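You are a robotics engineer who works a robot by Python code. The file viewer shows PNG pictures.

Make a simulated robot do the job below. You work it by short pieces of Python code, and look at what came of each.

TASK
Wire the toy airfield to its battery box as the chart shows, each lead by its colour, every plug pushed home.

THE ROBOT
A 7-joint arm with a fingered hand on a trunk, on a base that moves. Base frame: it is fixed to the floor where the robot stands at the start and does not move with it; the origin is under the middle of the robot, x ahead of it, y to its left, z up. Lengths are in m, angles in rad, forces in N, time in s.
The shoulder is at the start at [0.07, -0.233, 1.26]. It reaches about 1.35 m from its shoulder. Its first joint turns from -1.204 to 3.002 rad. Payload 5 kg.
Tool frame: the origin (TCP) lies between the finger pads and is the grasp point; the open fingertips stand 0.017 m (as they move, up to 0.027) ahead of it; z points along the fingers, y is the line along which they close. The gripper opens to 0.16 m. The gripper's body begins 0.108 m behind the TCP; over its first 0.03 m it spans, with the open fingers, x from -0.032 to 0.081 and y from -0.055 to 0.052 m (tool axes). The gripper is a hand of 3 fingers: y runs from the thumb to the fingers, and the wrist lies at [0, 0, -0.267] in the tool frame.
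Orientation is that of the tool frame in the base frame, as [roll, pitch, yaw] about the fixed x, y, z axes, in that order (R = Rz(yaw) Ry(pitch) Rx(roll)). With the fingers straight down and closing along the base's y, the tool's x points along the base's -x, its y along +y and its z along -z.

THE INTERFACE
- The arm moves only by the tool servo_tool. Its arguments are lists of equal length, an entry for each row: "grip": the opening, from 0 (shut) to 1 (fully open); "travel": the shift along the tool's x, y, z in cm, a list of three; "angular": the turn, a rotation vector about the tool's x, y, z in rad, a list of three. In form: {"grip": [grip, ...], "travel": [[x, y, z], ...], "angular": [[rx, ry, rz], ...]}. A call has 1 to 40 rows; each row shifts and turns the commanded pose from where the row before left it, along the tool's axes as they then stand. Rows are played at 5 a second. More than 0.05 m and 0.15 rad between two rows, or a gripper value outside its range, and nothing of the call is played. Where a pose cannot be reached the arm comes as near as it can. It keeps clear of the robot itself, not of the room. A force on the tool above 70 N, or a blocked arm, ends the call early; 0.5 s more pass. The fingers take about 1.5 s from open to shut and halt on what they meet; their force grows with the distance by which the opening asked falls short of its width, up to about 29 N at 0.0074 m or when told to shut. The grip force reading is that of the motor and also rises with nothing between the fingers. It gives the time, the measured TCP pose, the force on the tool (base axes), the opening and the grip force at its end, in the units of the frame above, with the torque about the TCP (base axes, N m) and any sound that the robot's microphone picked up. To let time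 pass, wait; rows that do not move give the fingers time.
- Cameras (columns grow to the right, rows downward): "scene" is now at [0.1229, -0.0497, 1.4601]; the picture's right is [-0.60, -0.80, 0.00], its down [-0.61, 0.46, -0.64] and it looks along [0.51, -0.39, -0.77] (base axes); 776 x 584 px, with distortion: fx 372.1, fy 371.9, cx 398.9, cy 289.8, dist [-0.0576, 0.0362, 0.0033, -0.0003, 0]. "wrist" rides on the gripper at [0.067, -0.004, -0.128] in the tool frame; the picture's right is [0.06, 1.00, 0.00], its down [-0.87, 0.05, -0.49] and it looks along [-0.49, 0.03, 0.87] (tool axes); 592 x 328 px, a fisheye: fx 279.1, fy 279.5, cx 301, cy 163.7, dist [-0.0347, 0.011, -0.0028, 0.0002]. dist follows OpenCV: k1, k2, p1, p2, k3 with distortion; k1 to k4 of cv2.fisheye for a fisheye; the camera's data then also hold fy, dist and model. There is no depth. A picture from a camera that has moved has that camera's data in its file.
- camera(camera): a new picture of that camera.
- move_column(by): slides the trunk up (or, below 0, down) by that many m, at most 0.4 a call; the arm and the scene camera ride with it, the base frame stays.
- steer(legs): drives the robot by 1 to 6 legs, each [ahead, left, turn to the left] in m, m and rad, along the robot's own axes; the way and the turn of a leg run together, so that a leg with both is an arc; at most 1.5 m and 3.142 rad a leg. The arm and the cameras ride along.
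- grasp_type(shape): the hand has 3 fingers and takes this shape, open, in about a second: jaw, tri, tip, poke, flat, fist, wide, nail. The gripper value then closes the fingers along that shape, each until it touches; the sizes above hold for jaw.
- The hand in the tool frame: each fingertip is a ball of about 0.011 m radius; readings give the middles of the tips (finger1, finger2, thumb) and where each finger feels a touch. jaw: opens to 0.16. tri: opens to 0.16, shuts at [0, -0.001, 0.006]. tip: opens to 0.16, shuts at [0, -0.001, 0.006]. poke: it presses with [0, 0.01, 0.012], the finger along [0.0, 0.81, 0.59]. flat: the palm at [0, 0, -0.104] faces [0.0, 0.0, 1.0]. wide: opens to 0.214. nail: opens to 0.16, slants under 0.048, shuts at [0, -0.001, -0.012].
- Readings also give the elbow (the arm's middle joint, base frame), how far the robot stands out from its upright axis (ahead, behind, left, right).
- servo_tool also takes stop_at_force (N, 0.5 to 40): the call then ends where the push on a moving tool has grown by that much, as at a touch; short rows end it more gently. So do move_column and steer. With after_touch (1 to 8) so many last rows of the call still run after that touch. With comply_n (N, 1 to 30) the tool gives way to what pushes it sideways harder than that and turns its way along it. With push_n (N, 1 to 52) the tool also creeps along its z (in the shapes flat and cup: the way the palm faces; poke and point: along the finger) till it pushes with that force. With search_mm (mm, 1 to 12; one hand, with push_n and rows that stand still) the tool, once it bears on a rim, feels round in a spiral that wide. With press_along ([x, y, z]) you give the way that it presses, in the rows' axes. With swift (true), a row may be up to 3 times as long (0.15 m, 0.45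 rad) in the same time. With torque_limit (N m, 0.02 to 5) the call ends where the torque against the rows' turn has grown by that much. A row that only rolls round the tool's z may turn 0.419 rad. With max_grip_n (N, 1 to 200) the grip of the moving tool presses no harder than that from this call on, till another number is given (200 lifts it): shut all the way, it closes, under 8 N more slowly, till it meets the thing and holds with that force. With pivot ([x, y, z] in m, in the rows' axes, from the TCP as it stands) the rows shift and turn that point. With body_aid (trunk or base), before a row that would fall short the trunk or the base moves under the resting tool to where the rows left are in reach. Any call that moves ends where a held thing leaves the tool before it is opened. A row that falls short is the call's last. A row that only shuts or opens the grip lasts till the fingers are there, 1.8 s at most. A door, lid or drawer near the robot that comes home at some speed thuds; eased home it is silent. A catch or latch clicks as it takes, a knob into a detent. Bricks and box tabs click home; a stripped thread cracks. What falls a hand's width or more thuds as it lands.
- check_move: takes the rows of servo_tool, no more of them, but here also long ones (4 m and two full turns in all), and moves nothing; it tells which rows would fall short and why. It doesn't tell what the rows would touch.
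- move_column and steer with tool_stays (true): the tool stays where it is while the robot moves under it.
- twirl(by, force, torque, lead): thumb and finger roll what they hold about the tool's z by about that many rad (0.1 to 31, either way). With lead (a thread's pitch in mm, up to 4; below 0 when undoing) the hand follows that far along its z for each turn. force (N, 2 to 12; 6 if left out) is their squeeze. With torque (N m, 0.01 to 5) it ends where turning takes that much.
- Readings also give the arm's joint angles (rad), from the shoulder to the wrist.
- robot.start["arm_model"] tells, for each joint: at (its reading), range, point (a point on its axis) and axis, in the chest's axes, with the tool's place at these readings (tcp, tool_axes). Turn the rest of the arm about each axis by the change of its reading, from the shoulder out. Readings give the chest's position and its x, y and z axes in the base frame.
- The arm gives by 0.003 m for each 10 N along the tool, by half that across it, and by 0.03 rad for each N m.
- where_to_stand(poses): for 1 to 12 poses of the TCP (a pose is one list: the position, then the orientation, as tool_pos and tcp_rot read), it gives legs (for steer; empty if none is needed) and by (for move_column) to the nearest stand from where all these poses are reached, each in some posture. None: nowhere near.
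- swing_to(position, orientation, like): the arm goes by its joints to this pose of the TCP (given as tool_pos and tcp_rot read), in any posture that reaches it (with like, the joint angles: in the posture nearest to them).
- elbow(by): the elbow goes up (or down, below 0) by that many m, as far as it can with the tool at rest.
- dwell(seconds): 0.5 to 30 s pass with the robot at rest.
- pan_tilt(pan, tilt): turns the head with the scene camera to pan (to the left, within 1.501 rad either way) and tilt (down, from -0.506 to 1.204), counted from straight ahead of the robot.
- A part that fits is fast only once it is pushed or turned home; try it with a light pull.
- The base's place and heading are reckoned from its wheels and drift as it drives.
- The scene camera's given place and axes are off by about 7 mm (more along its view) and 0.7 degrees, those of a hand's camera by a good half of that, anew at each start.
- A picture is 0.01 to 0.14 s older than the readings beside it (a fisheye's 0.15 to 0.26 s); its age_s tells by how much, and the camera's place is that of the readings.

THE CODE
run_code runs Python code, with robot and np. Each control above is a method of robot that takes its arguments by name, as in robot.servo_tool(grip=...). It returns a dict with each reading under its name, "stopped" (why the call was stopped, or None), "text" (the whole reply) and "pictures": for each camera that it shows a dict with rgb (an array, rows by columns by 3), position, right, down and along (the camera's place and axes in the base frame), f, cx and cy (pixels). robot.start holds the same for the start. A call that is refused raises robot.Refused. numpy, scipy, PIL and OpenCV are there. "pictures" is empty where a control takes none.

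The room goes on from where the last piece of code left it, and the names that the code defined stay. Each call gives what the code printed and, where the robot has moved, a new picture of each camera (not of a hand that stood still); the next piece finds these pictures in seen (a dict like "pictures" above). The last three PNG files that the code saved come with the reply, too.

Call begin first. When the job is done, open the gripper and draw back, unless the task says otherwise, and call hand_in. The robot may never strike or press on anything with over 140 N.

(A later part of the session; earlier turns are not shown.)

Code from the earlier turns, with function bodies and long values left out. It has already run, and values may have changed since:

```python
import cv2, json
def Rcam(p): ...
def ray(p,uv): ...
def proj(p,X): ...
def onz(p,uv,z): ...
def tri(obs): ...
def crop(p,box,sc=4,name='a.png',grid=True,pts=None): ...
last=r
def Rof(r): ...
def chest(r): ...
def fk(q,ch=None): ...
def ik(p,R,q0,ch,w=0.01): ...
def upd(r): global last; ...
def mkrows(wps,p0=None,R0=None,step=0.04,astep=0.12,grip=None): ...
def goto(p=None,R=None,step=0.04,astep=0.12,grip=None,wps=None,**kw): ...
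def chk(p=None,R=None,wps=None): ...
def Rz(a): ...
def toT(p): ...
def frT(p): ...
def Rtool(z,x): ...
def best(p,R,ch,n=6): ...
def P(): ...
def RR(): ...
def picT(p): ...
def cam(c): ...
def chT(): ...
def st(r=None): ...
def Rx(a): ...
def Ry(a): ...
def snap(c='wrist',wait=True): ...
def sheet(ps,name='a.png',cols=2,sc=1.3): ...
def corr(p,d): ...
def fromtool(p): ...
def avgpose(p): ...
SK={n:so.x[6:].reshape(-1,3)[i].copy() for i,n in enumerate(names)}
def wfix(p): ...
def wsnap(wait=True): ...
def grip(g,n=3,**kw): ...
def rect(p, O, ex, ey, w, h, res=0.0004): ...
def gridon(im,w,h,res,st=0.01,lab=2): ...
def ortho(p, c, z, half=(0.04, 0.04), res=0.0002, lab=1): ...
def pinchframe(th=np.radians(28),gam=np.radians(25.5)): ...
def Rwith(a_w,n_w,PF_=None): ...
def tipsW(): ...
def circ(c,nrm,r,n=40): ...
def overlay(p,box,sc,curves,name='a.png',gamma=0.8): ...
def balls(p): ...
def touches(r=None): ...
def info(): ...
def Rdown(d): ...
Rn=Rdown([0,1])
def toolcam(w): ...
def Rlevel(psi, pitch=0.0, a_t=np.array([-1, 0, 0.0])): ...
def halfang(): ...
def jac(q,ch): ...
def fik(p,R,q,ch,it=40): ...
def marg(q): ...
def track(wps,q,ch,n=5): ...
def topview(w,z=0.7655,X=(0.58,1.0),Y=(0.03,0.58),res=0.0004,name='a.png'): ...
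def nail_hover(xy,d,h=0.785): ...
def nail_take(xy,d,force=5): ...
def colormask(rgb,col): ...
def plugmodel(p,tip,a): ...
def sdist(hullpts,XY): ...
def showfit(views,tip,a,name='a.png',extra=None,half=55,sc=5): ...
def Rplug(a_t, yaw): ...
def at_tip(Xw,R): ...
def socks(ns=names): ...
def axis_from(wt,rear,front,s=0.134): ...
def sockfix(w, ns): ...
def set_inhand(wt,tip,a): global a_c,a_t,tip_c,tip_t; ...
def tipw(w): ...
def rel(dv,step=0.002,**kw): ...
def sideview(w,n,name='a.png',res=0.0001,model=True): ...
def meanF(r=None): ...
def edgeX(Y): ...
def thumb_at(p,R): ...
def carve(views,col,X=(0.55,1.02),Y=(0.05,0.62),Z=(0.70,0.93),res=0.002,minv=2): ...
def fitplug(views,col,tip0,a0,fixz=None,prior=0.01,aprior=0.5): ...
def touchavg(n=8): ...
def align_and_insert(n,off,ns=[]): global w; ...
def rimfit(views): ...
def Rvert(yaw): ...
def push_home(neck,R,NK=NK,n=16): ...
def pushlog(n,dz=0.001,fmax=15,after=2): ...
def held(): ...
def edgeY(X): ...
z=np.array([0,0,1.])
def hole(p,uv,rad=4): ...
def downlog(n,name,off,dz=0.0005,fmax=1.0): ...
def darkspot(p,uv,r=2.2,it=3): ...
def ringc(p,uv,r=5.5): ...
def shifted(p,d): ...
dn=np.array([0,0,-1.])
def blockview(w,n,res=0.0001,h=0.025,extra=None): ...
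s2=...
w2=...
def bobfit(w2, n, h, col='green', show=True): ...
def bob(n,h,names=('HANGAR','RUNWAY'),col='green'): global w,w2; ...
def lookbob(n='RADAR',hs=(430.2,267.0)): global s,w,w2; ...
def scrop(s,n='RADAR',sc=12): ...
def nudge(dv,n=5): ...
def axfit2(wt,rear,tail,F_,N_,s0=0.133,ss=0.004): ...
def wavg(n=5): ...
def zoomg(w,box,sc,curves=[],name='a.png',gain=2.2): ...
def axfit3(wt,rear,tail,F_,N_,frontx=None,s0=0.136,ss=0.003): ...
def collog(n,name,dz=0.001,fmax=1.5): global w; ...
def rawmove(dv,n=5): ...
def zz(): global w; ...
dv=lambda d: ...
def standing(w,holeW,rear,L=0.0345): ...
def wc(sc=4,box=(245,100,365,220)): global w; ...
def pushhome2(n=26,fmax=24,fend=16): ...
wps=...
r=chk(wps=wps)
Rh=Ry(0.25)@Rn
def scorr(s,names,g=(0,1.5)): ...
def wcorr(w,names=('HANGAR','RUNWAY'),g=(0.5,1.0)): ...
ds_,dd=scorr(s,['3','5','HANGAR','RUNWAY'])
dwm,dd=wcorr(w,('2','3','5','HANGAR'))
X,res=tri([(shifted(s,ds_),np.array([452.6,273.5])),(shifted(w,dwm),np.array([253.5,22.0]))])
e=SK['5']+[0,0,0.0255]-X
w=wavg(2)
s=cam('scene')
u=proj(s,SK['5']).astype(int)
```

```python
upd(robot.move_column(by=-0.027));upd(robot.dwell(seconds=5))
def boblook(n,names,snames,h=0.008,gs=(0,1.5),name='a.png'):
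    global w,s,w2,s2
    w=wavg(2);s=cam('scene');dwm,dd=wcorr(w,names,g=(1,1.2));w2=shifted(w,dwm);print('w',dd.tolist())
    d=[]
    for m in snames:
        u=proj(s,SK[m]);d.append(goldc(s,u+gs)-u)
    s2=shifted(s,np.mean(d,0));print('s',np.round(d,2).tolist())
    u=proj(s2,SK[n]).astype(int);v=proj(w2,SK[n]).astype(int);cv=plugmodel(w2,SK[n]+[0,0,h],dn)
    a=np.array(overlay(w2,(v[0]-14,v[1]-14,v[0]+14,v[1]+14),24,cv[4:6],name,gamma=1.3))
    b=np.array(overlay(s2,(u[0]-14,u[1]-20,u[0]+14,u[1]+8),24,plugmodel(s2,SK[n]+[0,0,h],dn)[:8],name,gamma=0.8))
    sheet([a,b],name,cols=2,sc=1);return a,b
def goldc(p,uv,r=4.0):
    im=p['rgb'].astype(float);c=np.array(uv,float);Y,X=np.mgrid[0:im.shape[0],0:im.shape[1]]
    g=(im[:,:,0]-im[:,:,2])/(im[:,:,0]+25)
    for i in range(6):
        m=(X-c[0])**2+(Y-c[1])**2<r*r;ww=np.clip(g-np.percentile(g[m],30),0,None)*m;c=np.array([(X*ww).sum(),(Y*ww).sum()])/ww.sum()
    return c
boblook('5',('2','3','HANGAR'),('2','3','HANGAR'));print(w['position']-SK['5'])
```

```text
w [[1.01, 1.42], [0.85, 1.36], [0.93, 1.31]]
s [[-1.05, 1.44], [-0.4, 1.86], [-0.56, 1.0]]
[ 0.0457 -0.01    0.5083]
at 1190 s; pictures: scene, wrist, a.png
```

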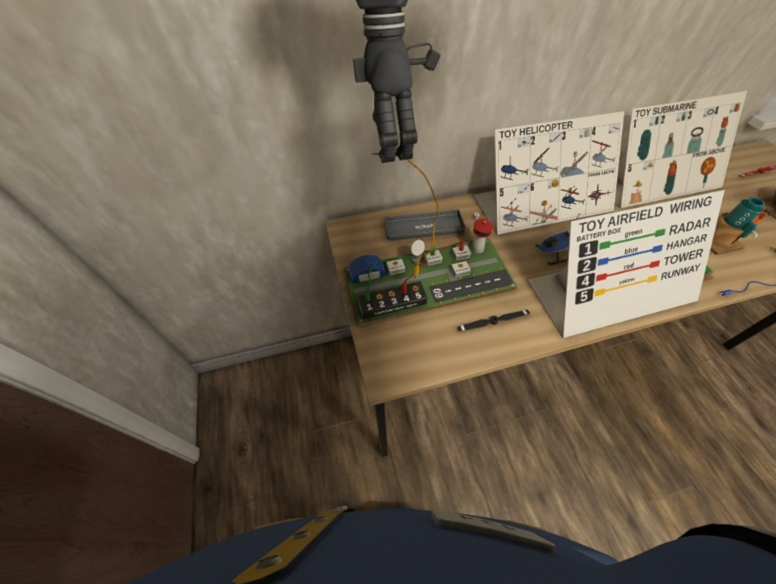

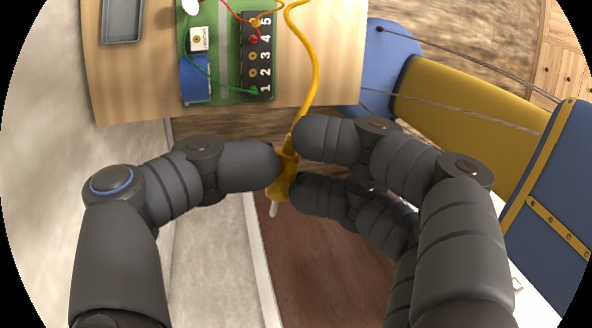

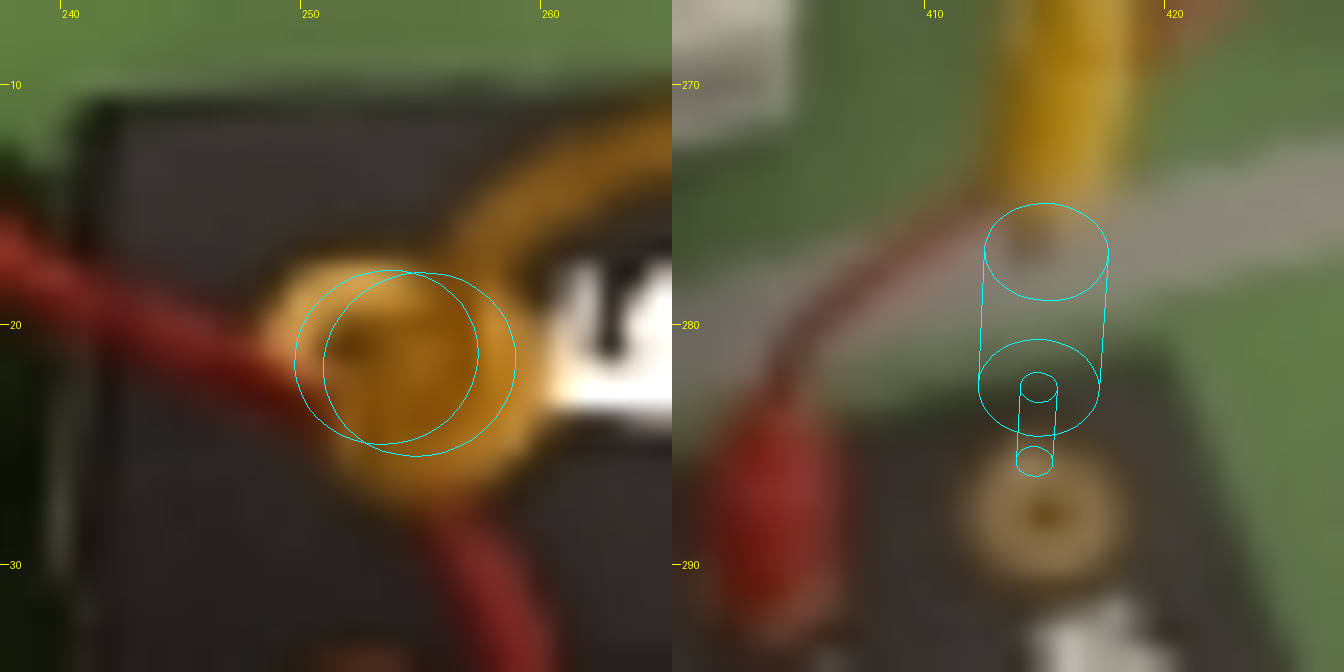

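```python
upd(robot.move_column(by=0.07));upd(robot.dwell(seconds=2));print(P())
d_=SK['RUNWAY']-SK['5']
rel([-0.01,-0.03,0],step=0.004);rel([d_[0]+0.01,d_[1]+0.03,0],step=0.006);upd(robot.dwell(seconds=3))
upd(robot.move_column(by=-0.065));upd(robot.dwell(seconds=5));print(P())
w=wavg(2);s=cam('scene');u=proj(s,SK['RUNWAY']).astype(int);v=proj(w,SK['RUNWAY']).astype(int)
sheet([np.array(crop(w,(v[0]-25,0,v[0]+25,50),15,'a.png')),np.array(crop(s,(u[0]-25,u[1]-35,u[0]+25,u[1]+15),15,'a.png'))],'a.png',cols=2,sc=1)
print([proj(w,SK[n]).round(1) for n in SK])
```

```text
[0.8663 0.4248 1.2618]
[0.9171 0.2828 1.1964]
[array([275.6, 151.4]), array([275.4, 137.7]), array([275.3, 123.5]), array([275.3, 108.6]), array([275.5,  93.1]), array([223.4, 108.4]), array([218.4,  52.9]), array([220.2,   8.5]), array([251. ,  19.5])]
at 1211 s; pictures: scene, wrist, a.png
```

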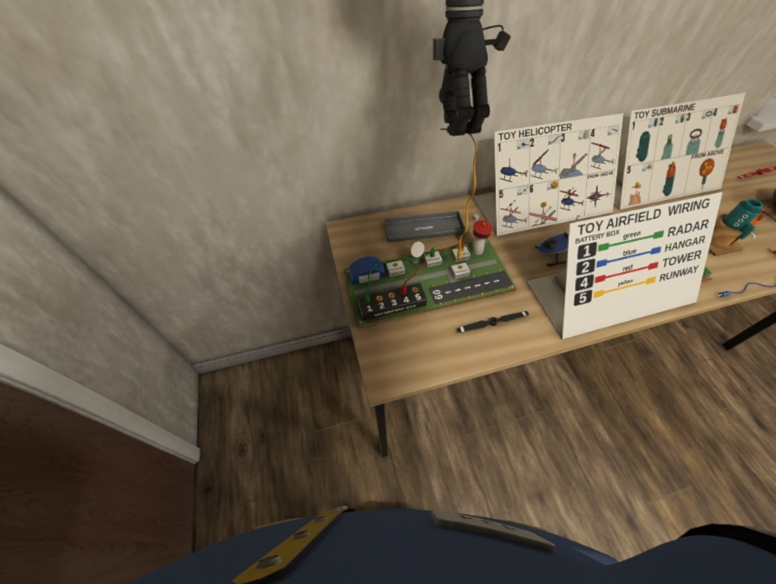

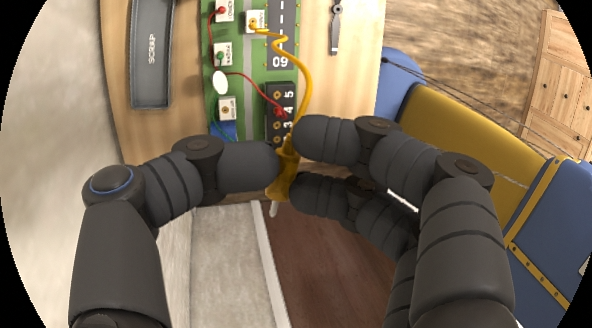

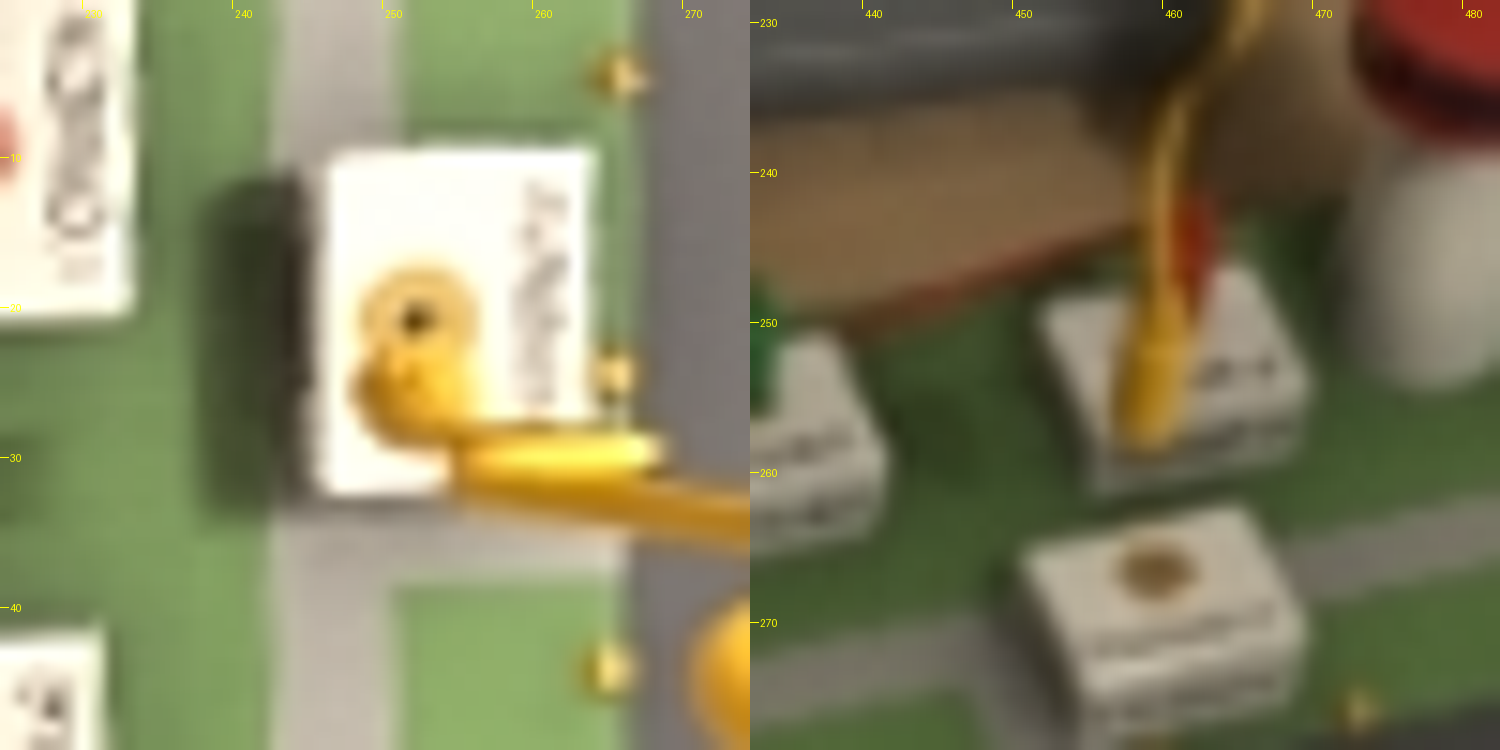

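```python
hW=darkspot(w,(252.3,20.8));dR=hW-proj(w,SK['RUNWAY']);dH=darkspot(w,proj(w,SK['HANGAR'])+[1,1.2])-proj(w,SK['HANGAR']);d5=darkspot(w,proj(w,SK['5'])+[1,1.2])-proj(w,SK['5']);print(dR,dH,d5)
w2=shifted(w,dR);s2=shifted(s,np.array([459.6,266.6])-proj(s,SK['RUNWAY']))
X,res=tri([(s2,np.array([459.5,254.3])),(w2,np.array([252.6,25.3]))]);print(X-SK['RUNWAY'],res)
X=onz(w2,np.array([252.6,25.3]),X[2]);e=SK['RUNWAY']+[0,0,0.0255]-X;print(e)
rawmove([e[0],e[1],0]);upd(robot.move_column(by=e[2]+0.009));upd(robot.dwell(seconds=6))
def boblook2(n,refs,hs,h,name='a.png'):
    global w,s,w2,s2
    w=wavg(2);s=cam('scene')
    d=np.array([darkspot(w,proj(w,SK[m])+[1,1.2])-proj(w,SK[m])+c for m,c in refs]);print(d.round(2).tolist());w2=shifted(w,d.mean(0))
    s2=shifted(s,hs)
    u=proj(s2,SK[n]).astype(int);v=proj(w2,SK[n]).astype(int);cv=plugmodel(w2,SK[n]+[0,0,h],dn)
    a=np.array(overlay(w2,(v[0]-12,v[1]-13,v[0]+16,v[1]+15),24,cv[4:6]+[circ(SK[n],z,0.0074)],name,gamma=1.5))
    b=np.array(overlay(s2,(u[0]-14,u[1]-20,u[0]+14,u[1]+8),24,plugmodel(s2,SK[n]+[0,0,h],dn)[:8]+[circ(SK[n],z,0.0074)],name,gamma=0.8))
    sheet([a,b],name,cols=2,sc=1);return a,b
hs=np.array([459.6,266.6])-proj(s,SK['RUNWAY']);refs=[('HANGAR',dR-dH),('5',dR-d5)]
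boblook2('RUNWAY',refs,hs,0.009);
```

```text
[1.3143 1.3621] [1.3521 1.2817] [1.086  1.3425]
[0.0034 0.0063 0.0506] [array([-0.2, -0. ]), array([ 0.1, -0.2])]
[-0.0036 -0.0067 -0.0251]
[0.9133 0.2763 1.1961] [-0.1 -0.3 -0.2] 4.8 [[0.0113, 0.0044, -0.0022], [-0.0139, 0.0032, -0.008], [-0.0024, -0.0073, -0.0075]]
[[1.49, 1.33], [1.73, 1.73]]
at 1220 s; pictures: scene, wrist, a.png
```

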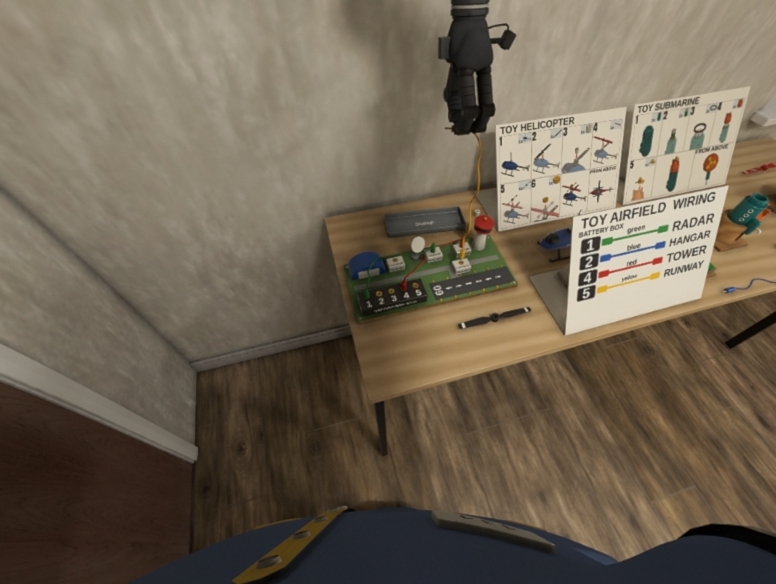

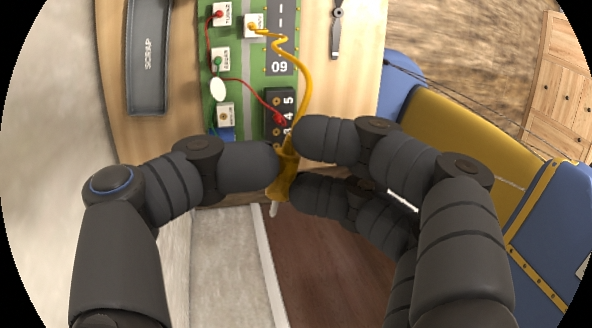

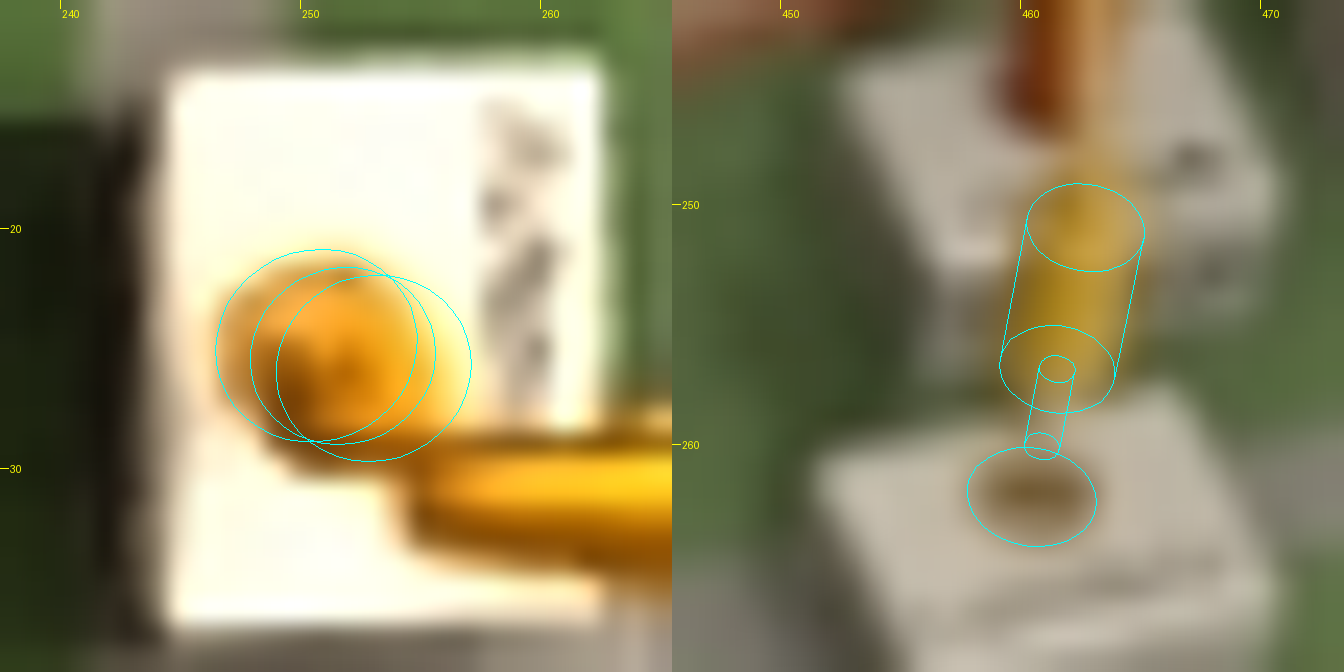

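```python
rawmove([0,-0.001,0]);upd(robot.dwell(seconds=5));A_=[];B_=[]
h=0.009
for dz in (0.005,0.005,0.005):
    upd(robot.move_column(by=-dz));upd(robot.dwell(seconds=2));h-=dz
    a,b=boblook2('RUNWAY',refs,hs,max(h,-0.002));A_.append(cv2.resize(a,(500,500)));B_.append(cv2.resize(b,(500,500)))
sheet(A_+B_,'a.png',cols=3,sc=1)
```

```text
[0.9131 0.2744 1.18  ] [-0.   0.2 -0.3] 5.2 [[0.0109, 0.0038, -0.0032], [-0.0135, 0.0036, -0.008], [-0.0021, -0.0075, -0.0079]]
[[0.69, 0.65], [0.88, 0.93]]
[[1.54, 1.37], [1.46, 1.47]]
[[0.72, 1.58], [0.81, 1.54]]
at 1236 s; pictures: scene, wrist, a.png
```

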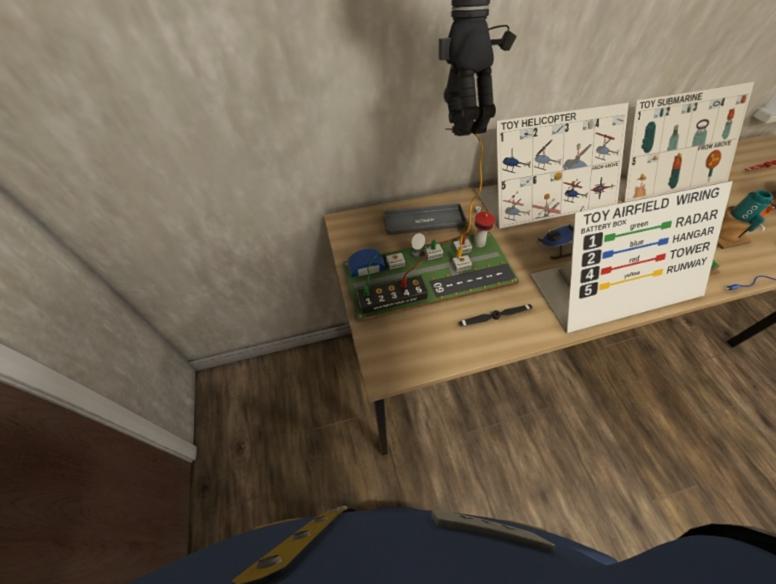

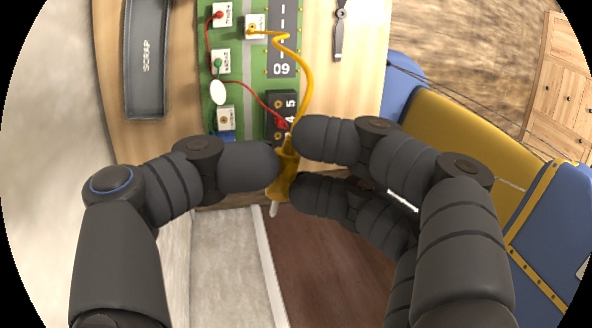

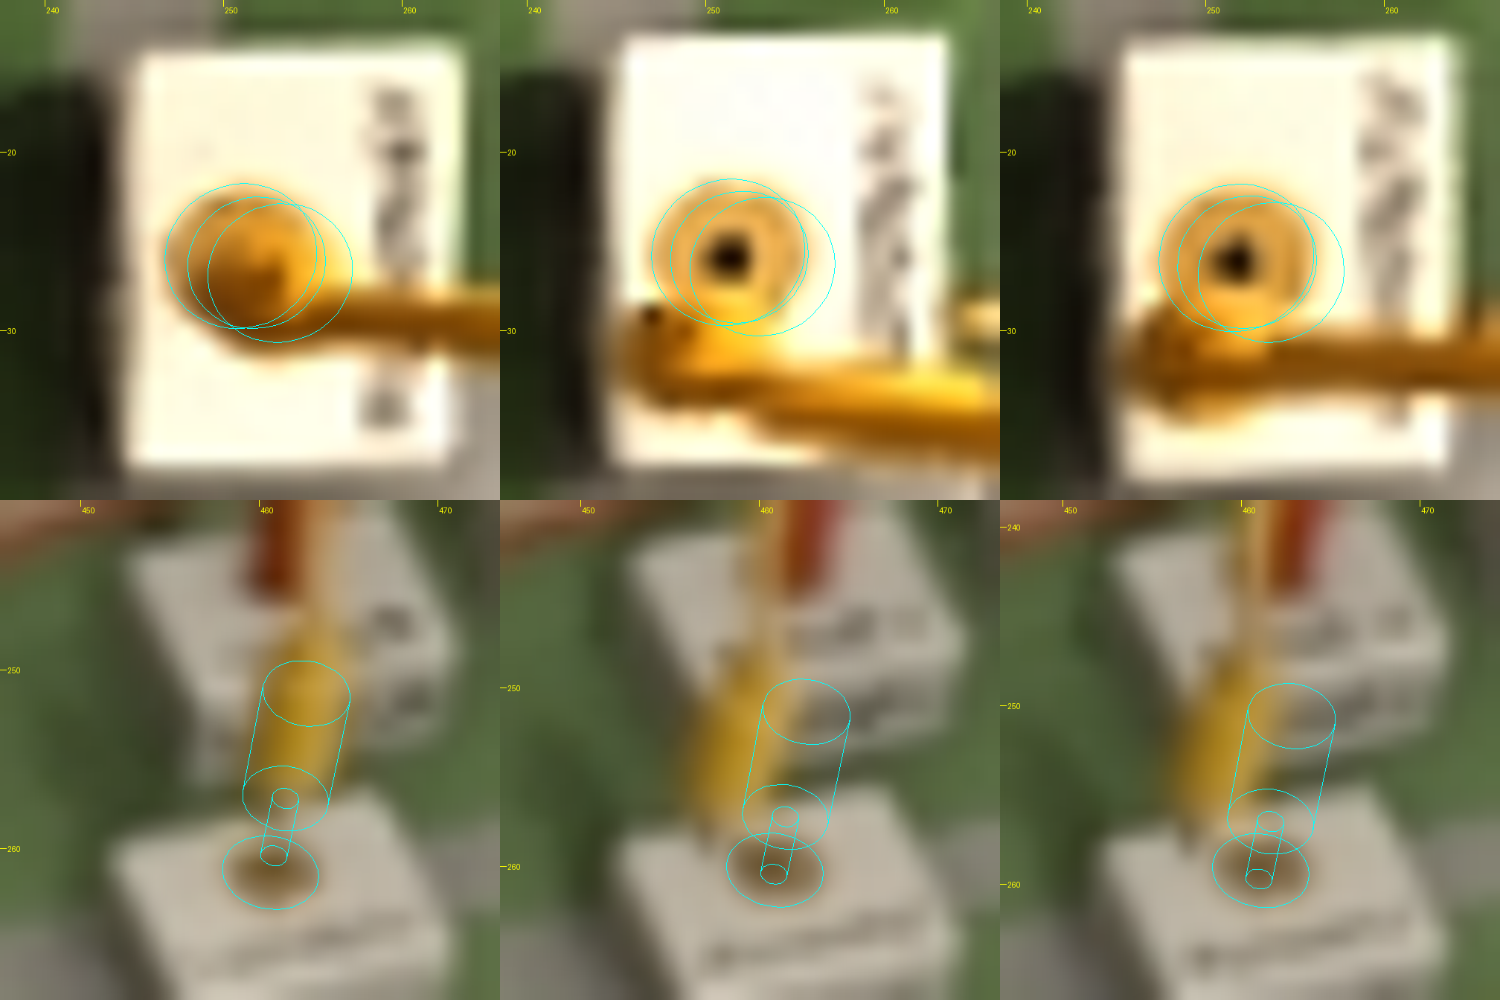

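```python
upd(robot.move_column(by=0.014));upd(robot.dwell(seconds=1));rawmove([-0.0005,-0.002,0]);upd(robot.dwell(seconds=7));A_=[];B_=[]
def savg(n=6):
    S=[cam('scene') for i in range(n)];q=dict(S[-1]);q['rgb']=np.clip(np.mean([x['rgb'].astype(float) for x in S],0),0,255).astype(np.uint8);return q
h=0.008
for dz in (0,0.003):
    if dz: upd(robot.move_column(by=-dz));upd(robot.dwell(seconds=3));h-=dz
    a,b=boblook2('RUNWAY',refs,hs,h);A_.append(a);B_.append(b)
sheet(A_+B_,'a.png',cols=2,sc=1);print(P())
```

```text
[0.9131 0.2722 1.1789] [ 0.1  0.  -0. ] 4.3 [[0.0112, 0.0035, -0.0029], [-0.0142, 0.0033, -0.0079], [-0.0025, -0.0064, -0.0079]]
[[0.97, 1.29], [1.27, 1.33]]
[[1.27, 1.24], [1.5, 1.37]]
[0.9127 0.272  1.1756]
at 1251 s; pictures: scene, wrist, a.png
```

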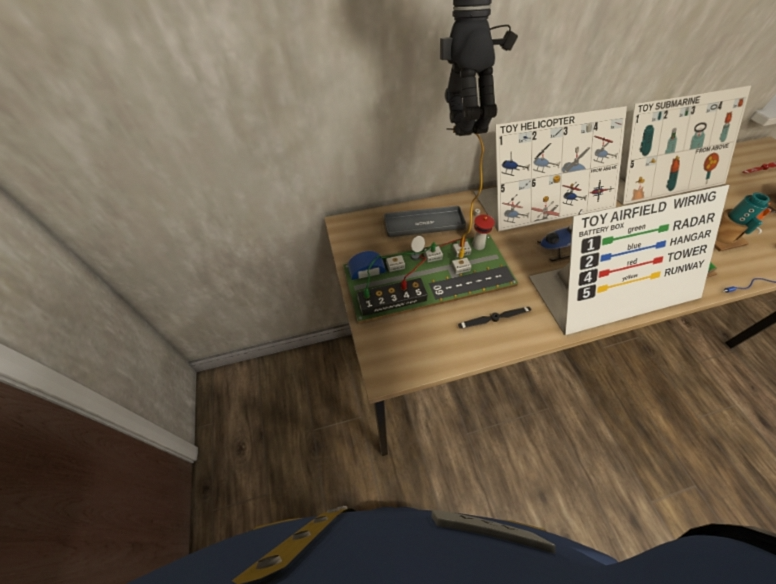

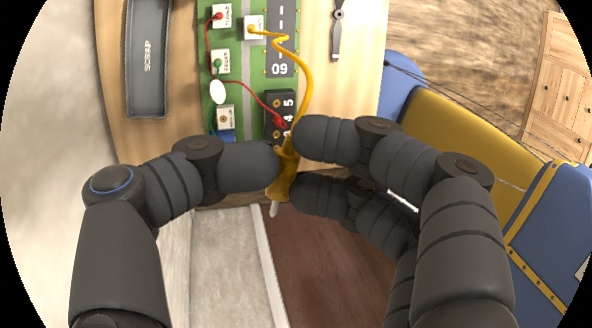

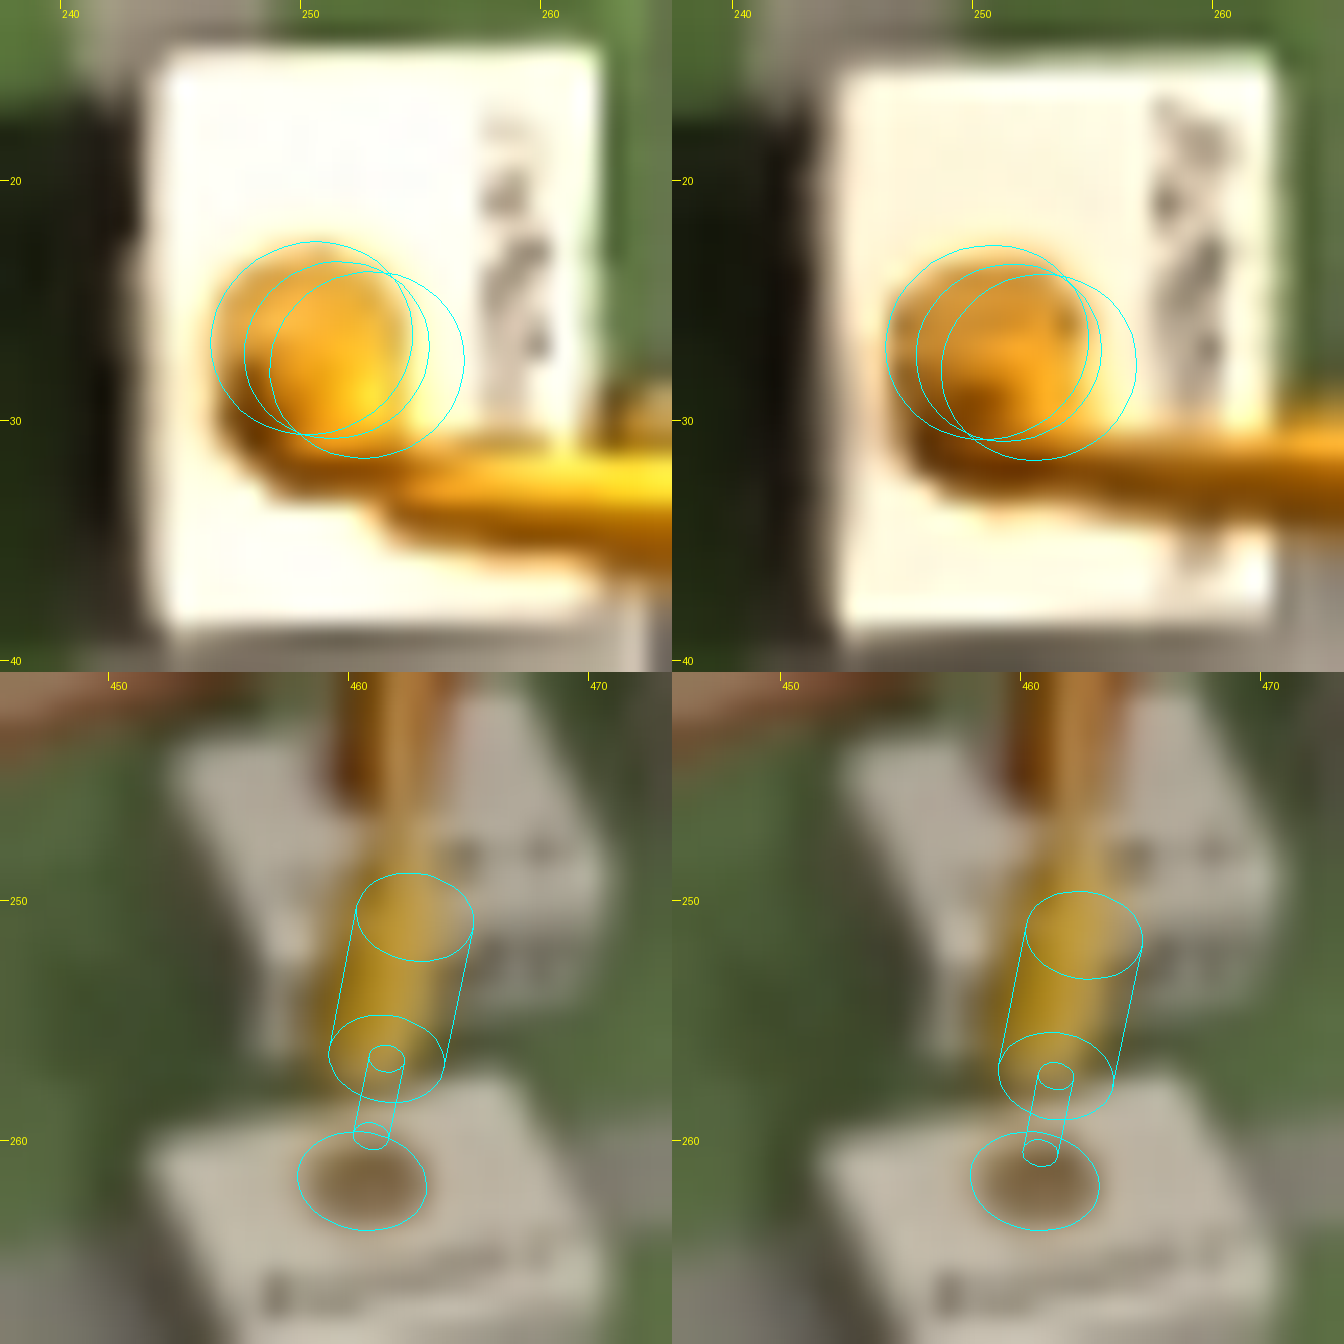

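```python
rawmove([-0.002,-0.0038,0]);upd(robot.dwell(seconds=8));a,b=boblook2('RUNWAY',refs,hs,h);print(P())
```

```text
[0.9116 0.2687 1.176 ] [-0.2 -0.3 -0.3] 5.2 [[0.0114, 0.0041, -0.0035], [-0.0139, 0.0024, -0.0085], [-0.0013, -0.0068, -0.0081]]
[[1.21, 1.38], [1.42, 1.59]]
[0.9116 0.2688 1.176 ]
at 1260 s; pictures: scene, wrist, a.png
```

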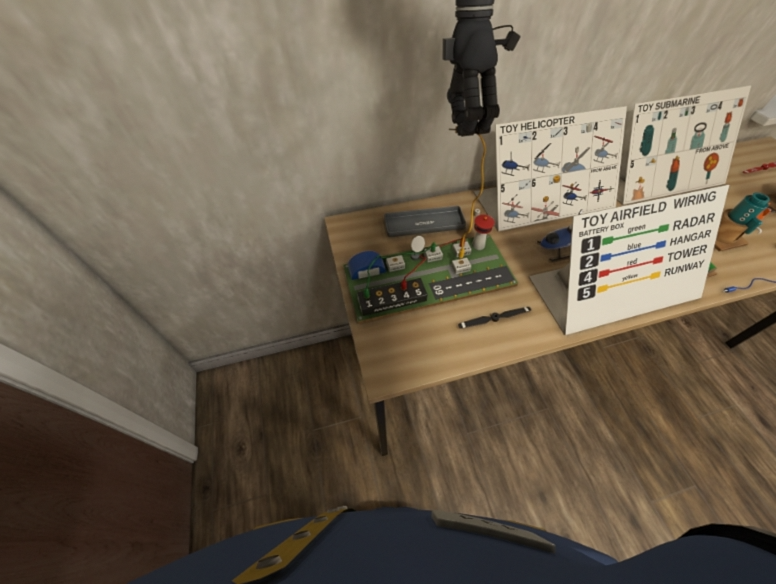

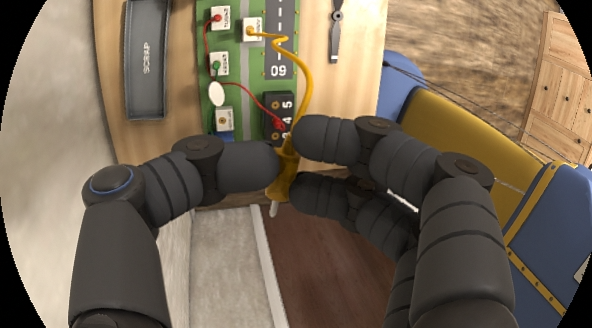

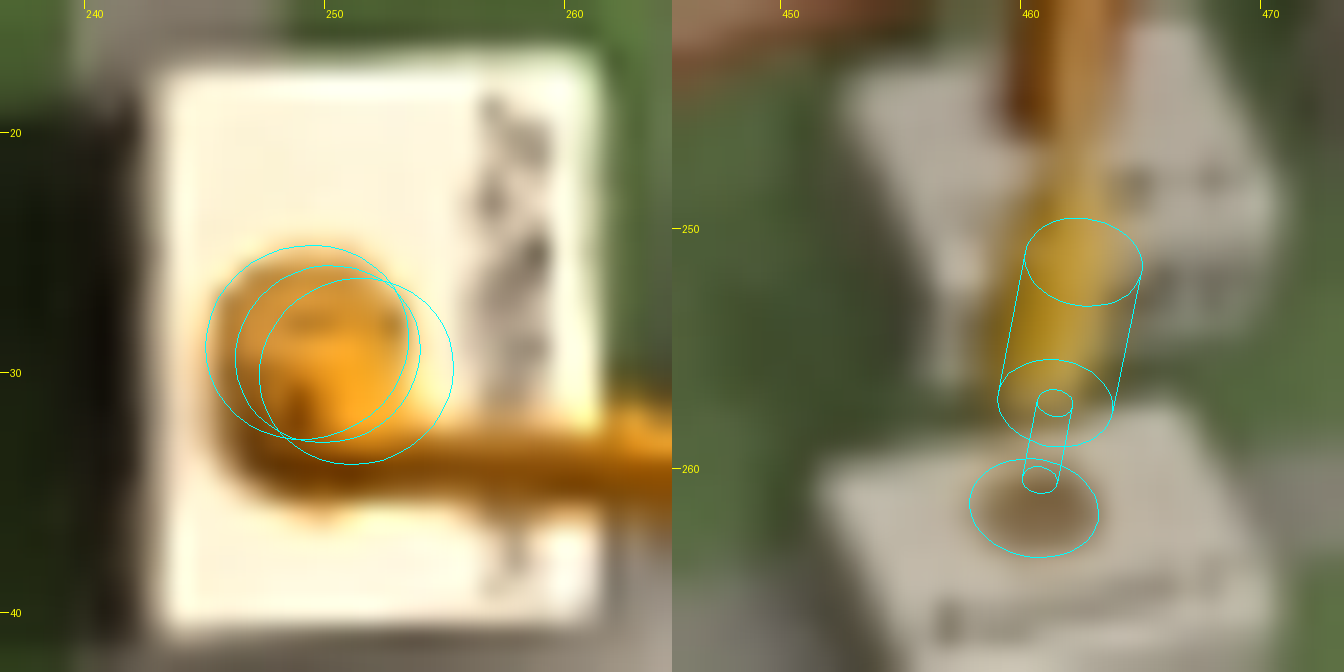

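```python
A_=[];B_=[]
for dz in (0.003,0.003,0.004):
    upd(robot.move_column(by=dz));upd(robot.dwell(seconds=5));h+=dz
    a,b=boblook2('RUNWAY',refs,hs,h);A_.append(cv2.resize(a,(520,520)));B_.append(cv2.resize(b,(520,520)))
sheet(A_+B_,'a.png',cols=3,sc=1);print(P(),h)
```

```text
[[1.15, 1.19], [1.4, 1.35]]
[[0.7, 1.19], [1.11, 1.46]]
[[1.61, 1.85], [1.85, 2.02]]
[0.9099 0.2694 1.1864] 0.015
at 1279 s; pictures: scene, wrist, a.png
```

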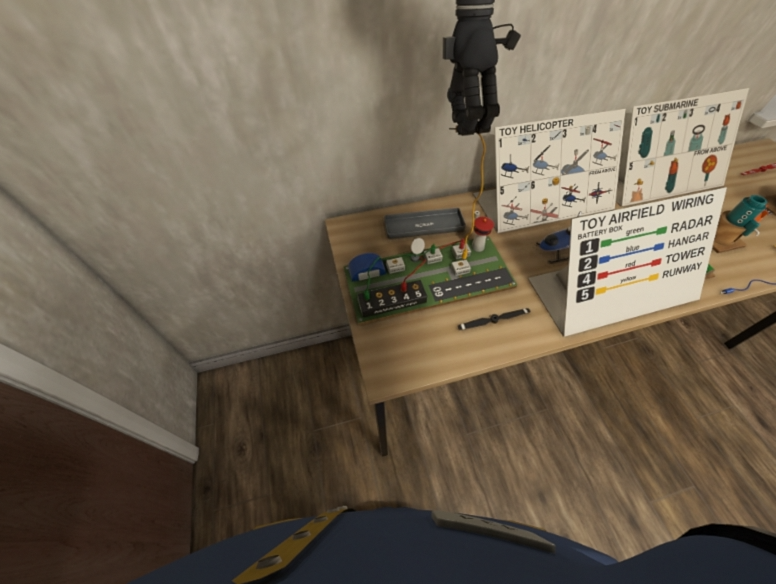

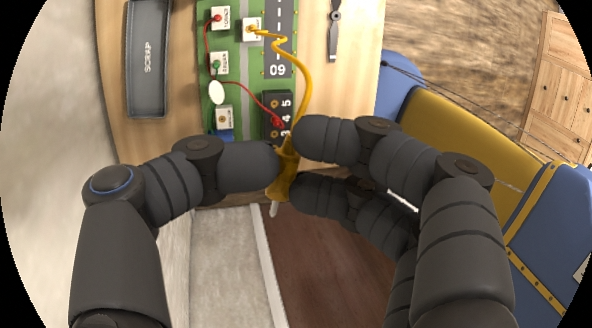

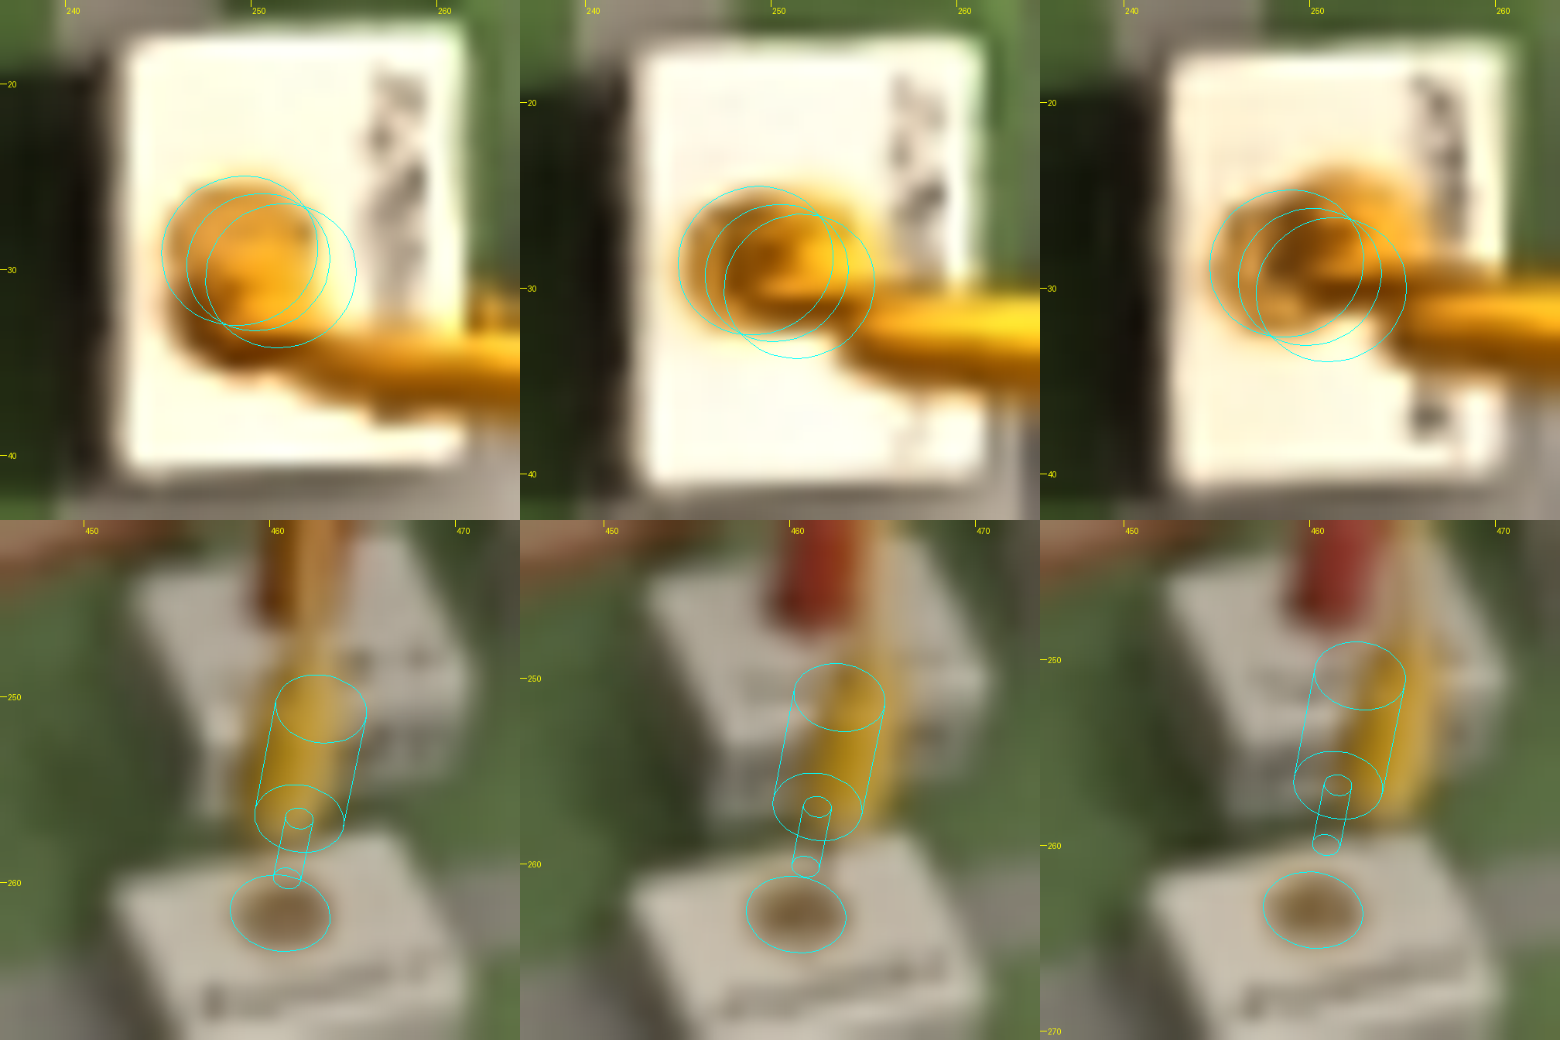

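```python
rawmove([0.0028,0.0033,0]);upd(robot.dwell(seconds=8));a,b=boblook2('RUNWAY',refs,hs,0.013);print(P())
```

```text
[0.9132 0.2724 1.1851] [-0.   0.1 -0.4] 4.6 [[0.0105, 0.0041, -0.0034], [-0.0144, 0.0034, -0.008], [-0.0036, -0.0073, -0.0079]]
[[1.0, 1.26], [1.32, 1.6]]
[0.9132 0.2724 1.1851]
at 1289 s; pictures: scene, wrist, a.png
```

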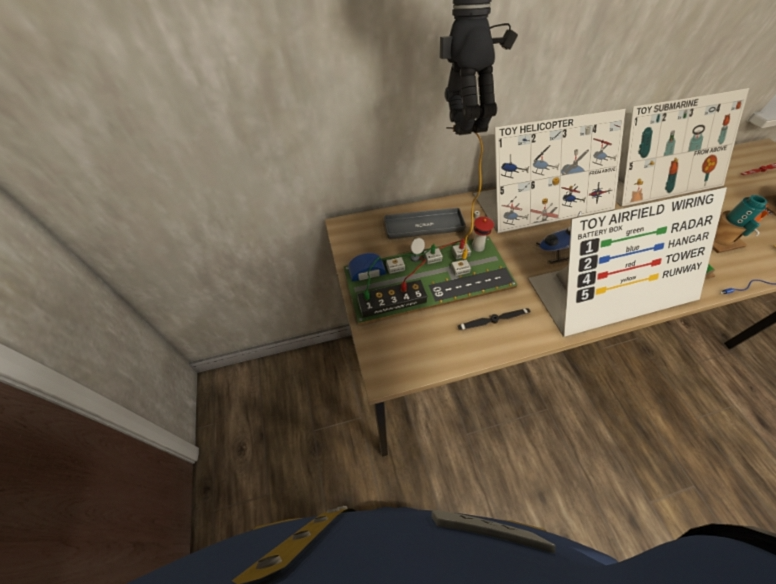

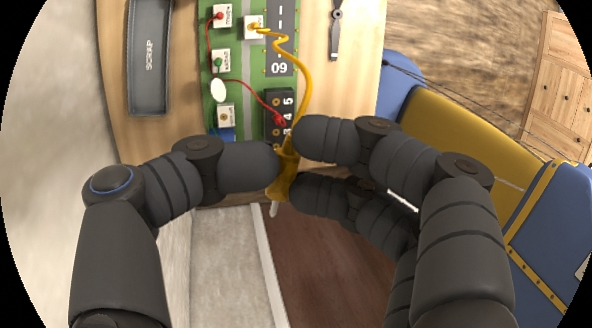

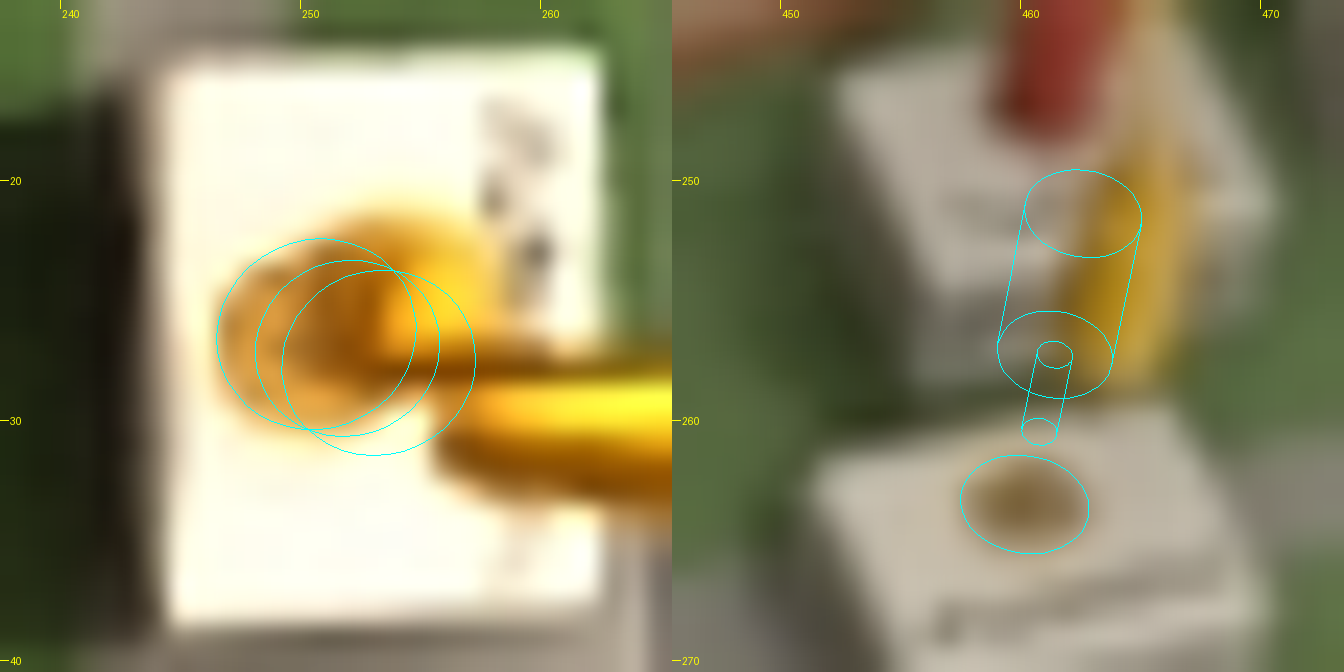

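```python
def shift(a,b,box):
    g=lambda p:cv2.cvtColor(p['rgb'][box[1]:box[3],box[0]:box[2]],cv2.COLOR_RGB2GRAY).astype(np.float32)
    M=np.eye(2,3,dtype=np.float32);cv2.findTransformECC(g(a),g(b),M,cv2.MOTION_TRANSLATION,(3,50,1e-5),None,3);return M[:,2].round(2)
S0=savg(3);W0=wavg(2);ims=[]
def cr(S,W): return [np.array(crop(S,(445,235,480,270),11,'a.png')),np.array(crop(W,(235,8,270,43),11,'a.png'))]
rows=[cr(S0,W0)]
for k in range(3):
    upd(robot.move_column(by=0.004));upd(robot.dwell(seconds=4));S1=savg(3);W1=wavg(2)
    print(P(),last['chest position'] if 'chest position' in last else '',S1['position'],'board',shift(S0,S1,(350,275,430,315)),'wrist board',shift(W0,W1,(200,0,240,70)));rows.append(cr(S1,W1))
sheet([r[0] for r in rows]+[r[1] for r in rows],'a.png',cols=4,sc=1)
```

```text
[0.914  0.2724 1.1894] [0.4061, 0.4576, 1.3934] [0.3049 0.5516 1.5894] board [-0.07  0.67] wrist board [-0.19  0.14]
[0.9127 0.2736 1.1938] [0.4051, 0.4576, 1.4004] [0.3049 0.5516 1.594 ] board [-0.07  1.7 ] wrist board [-0.01 -0.15]
[0.9132 0.2717 1.1972] [0.406, 0.4576, 1.403] [0.3049 0.5516 1.597 ] board [-0.08  2.38] wrist board [0.3  0.08]
at 1305 s; pictures: scene, wrist, a.png
```

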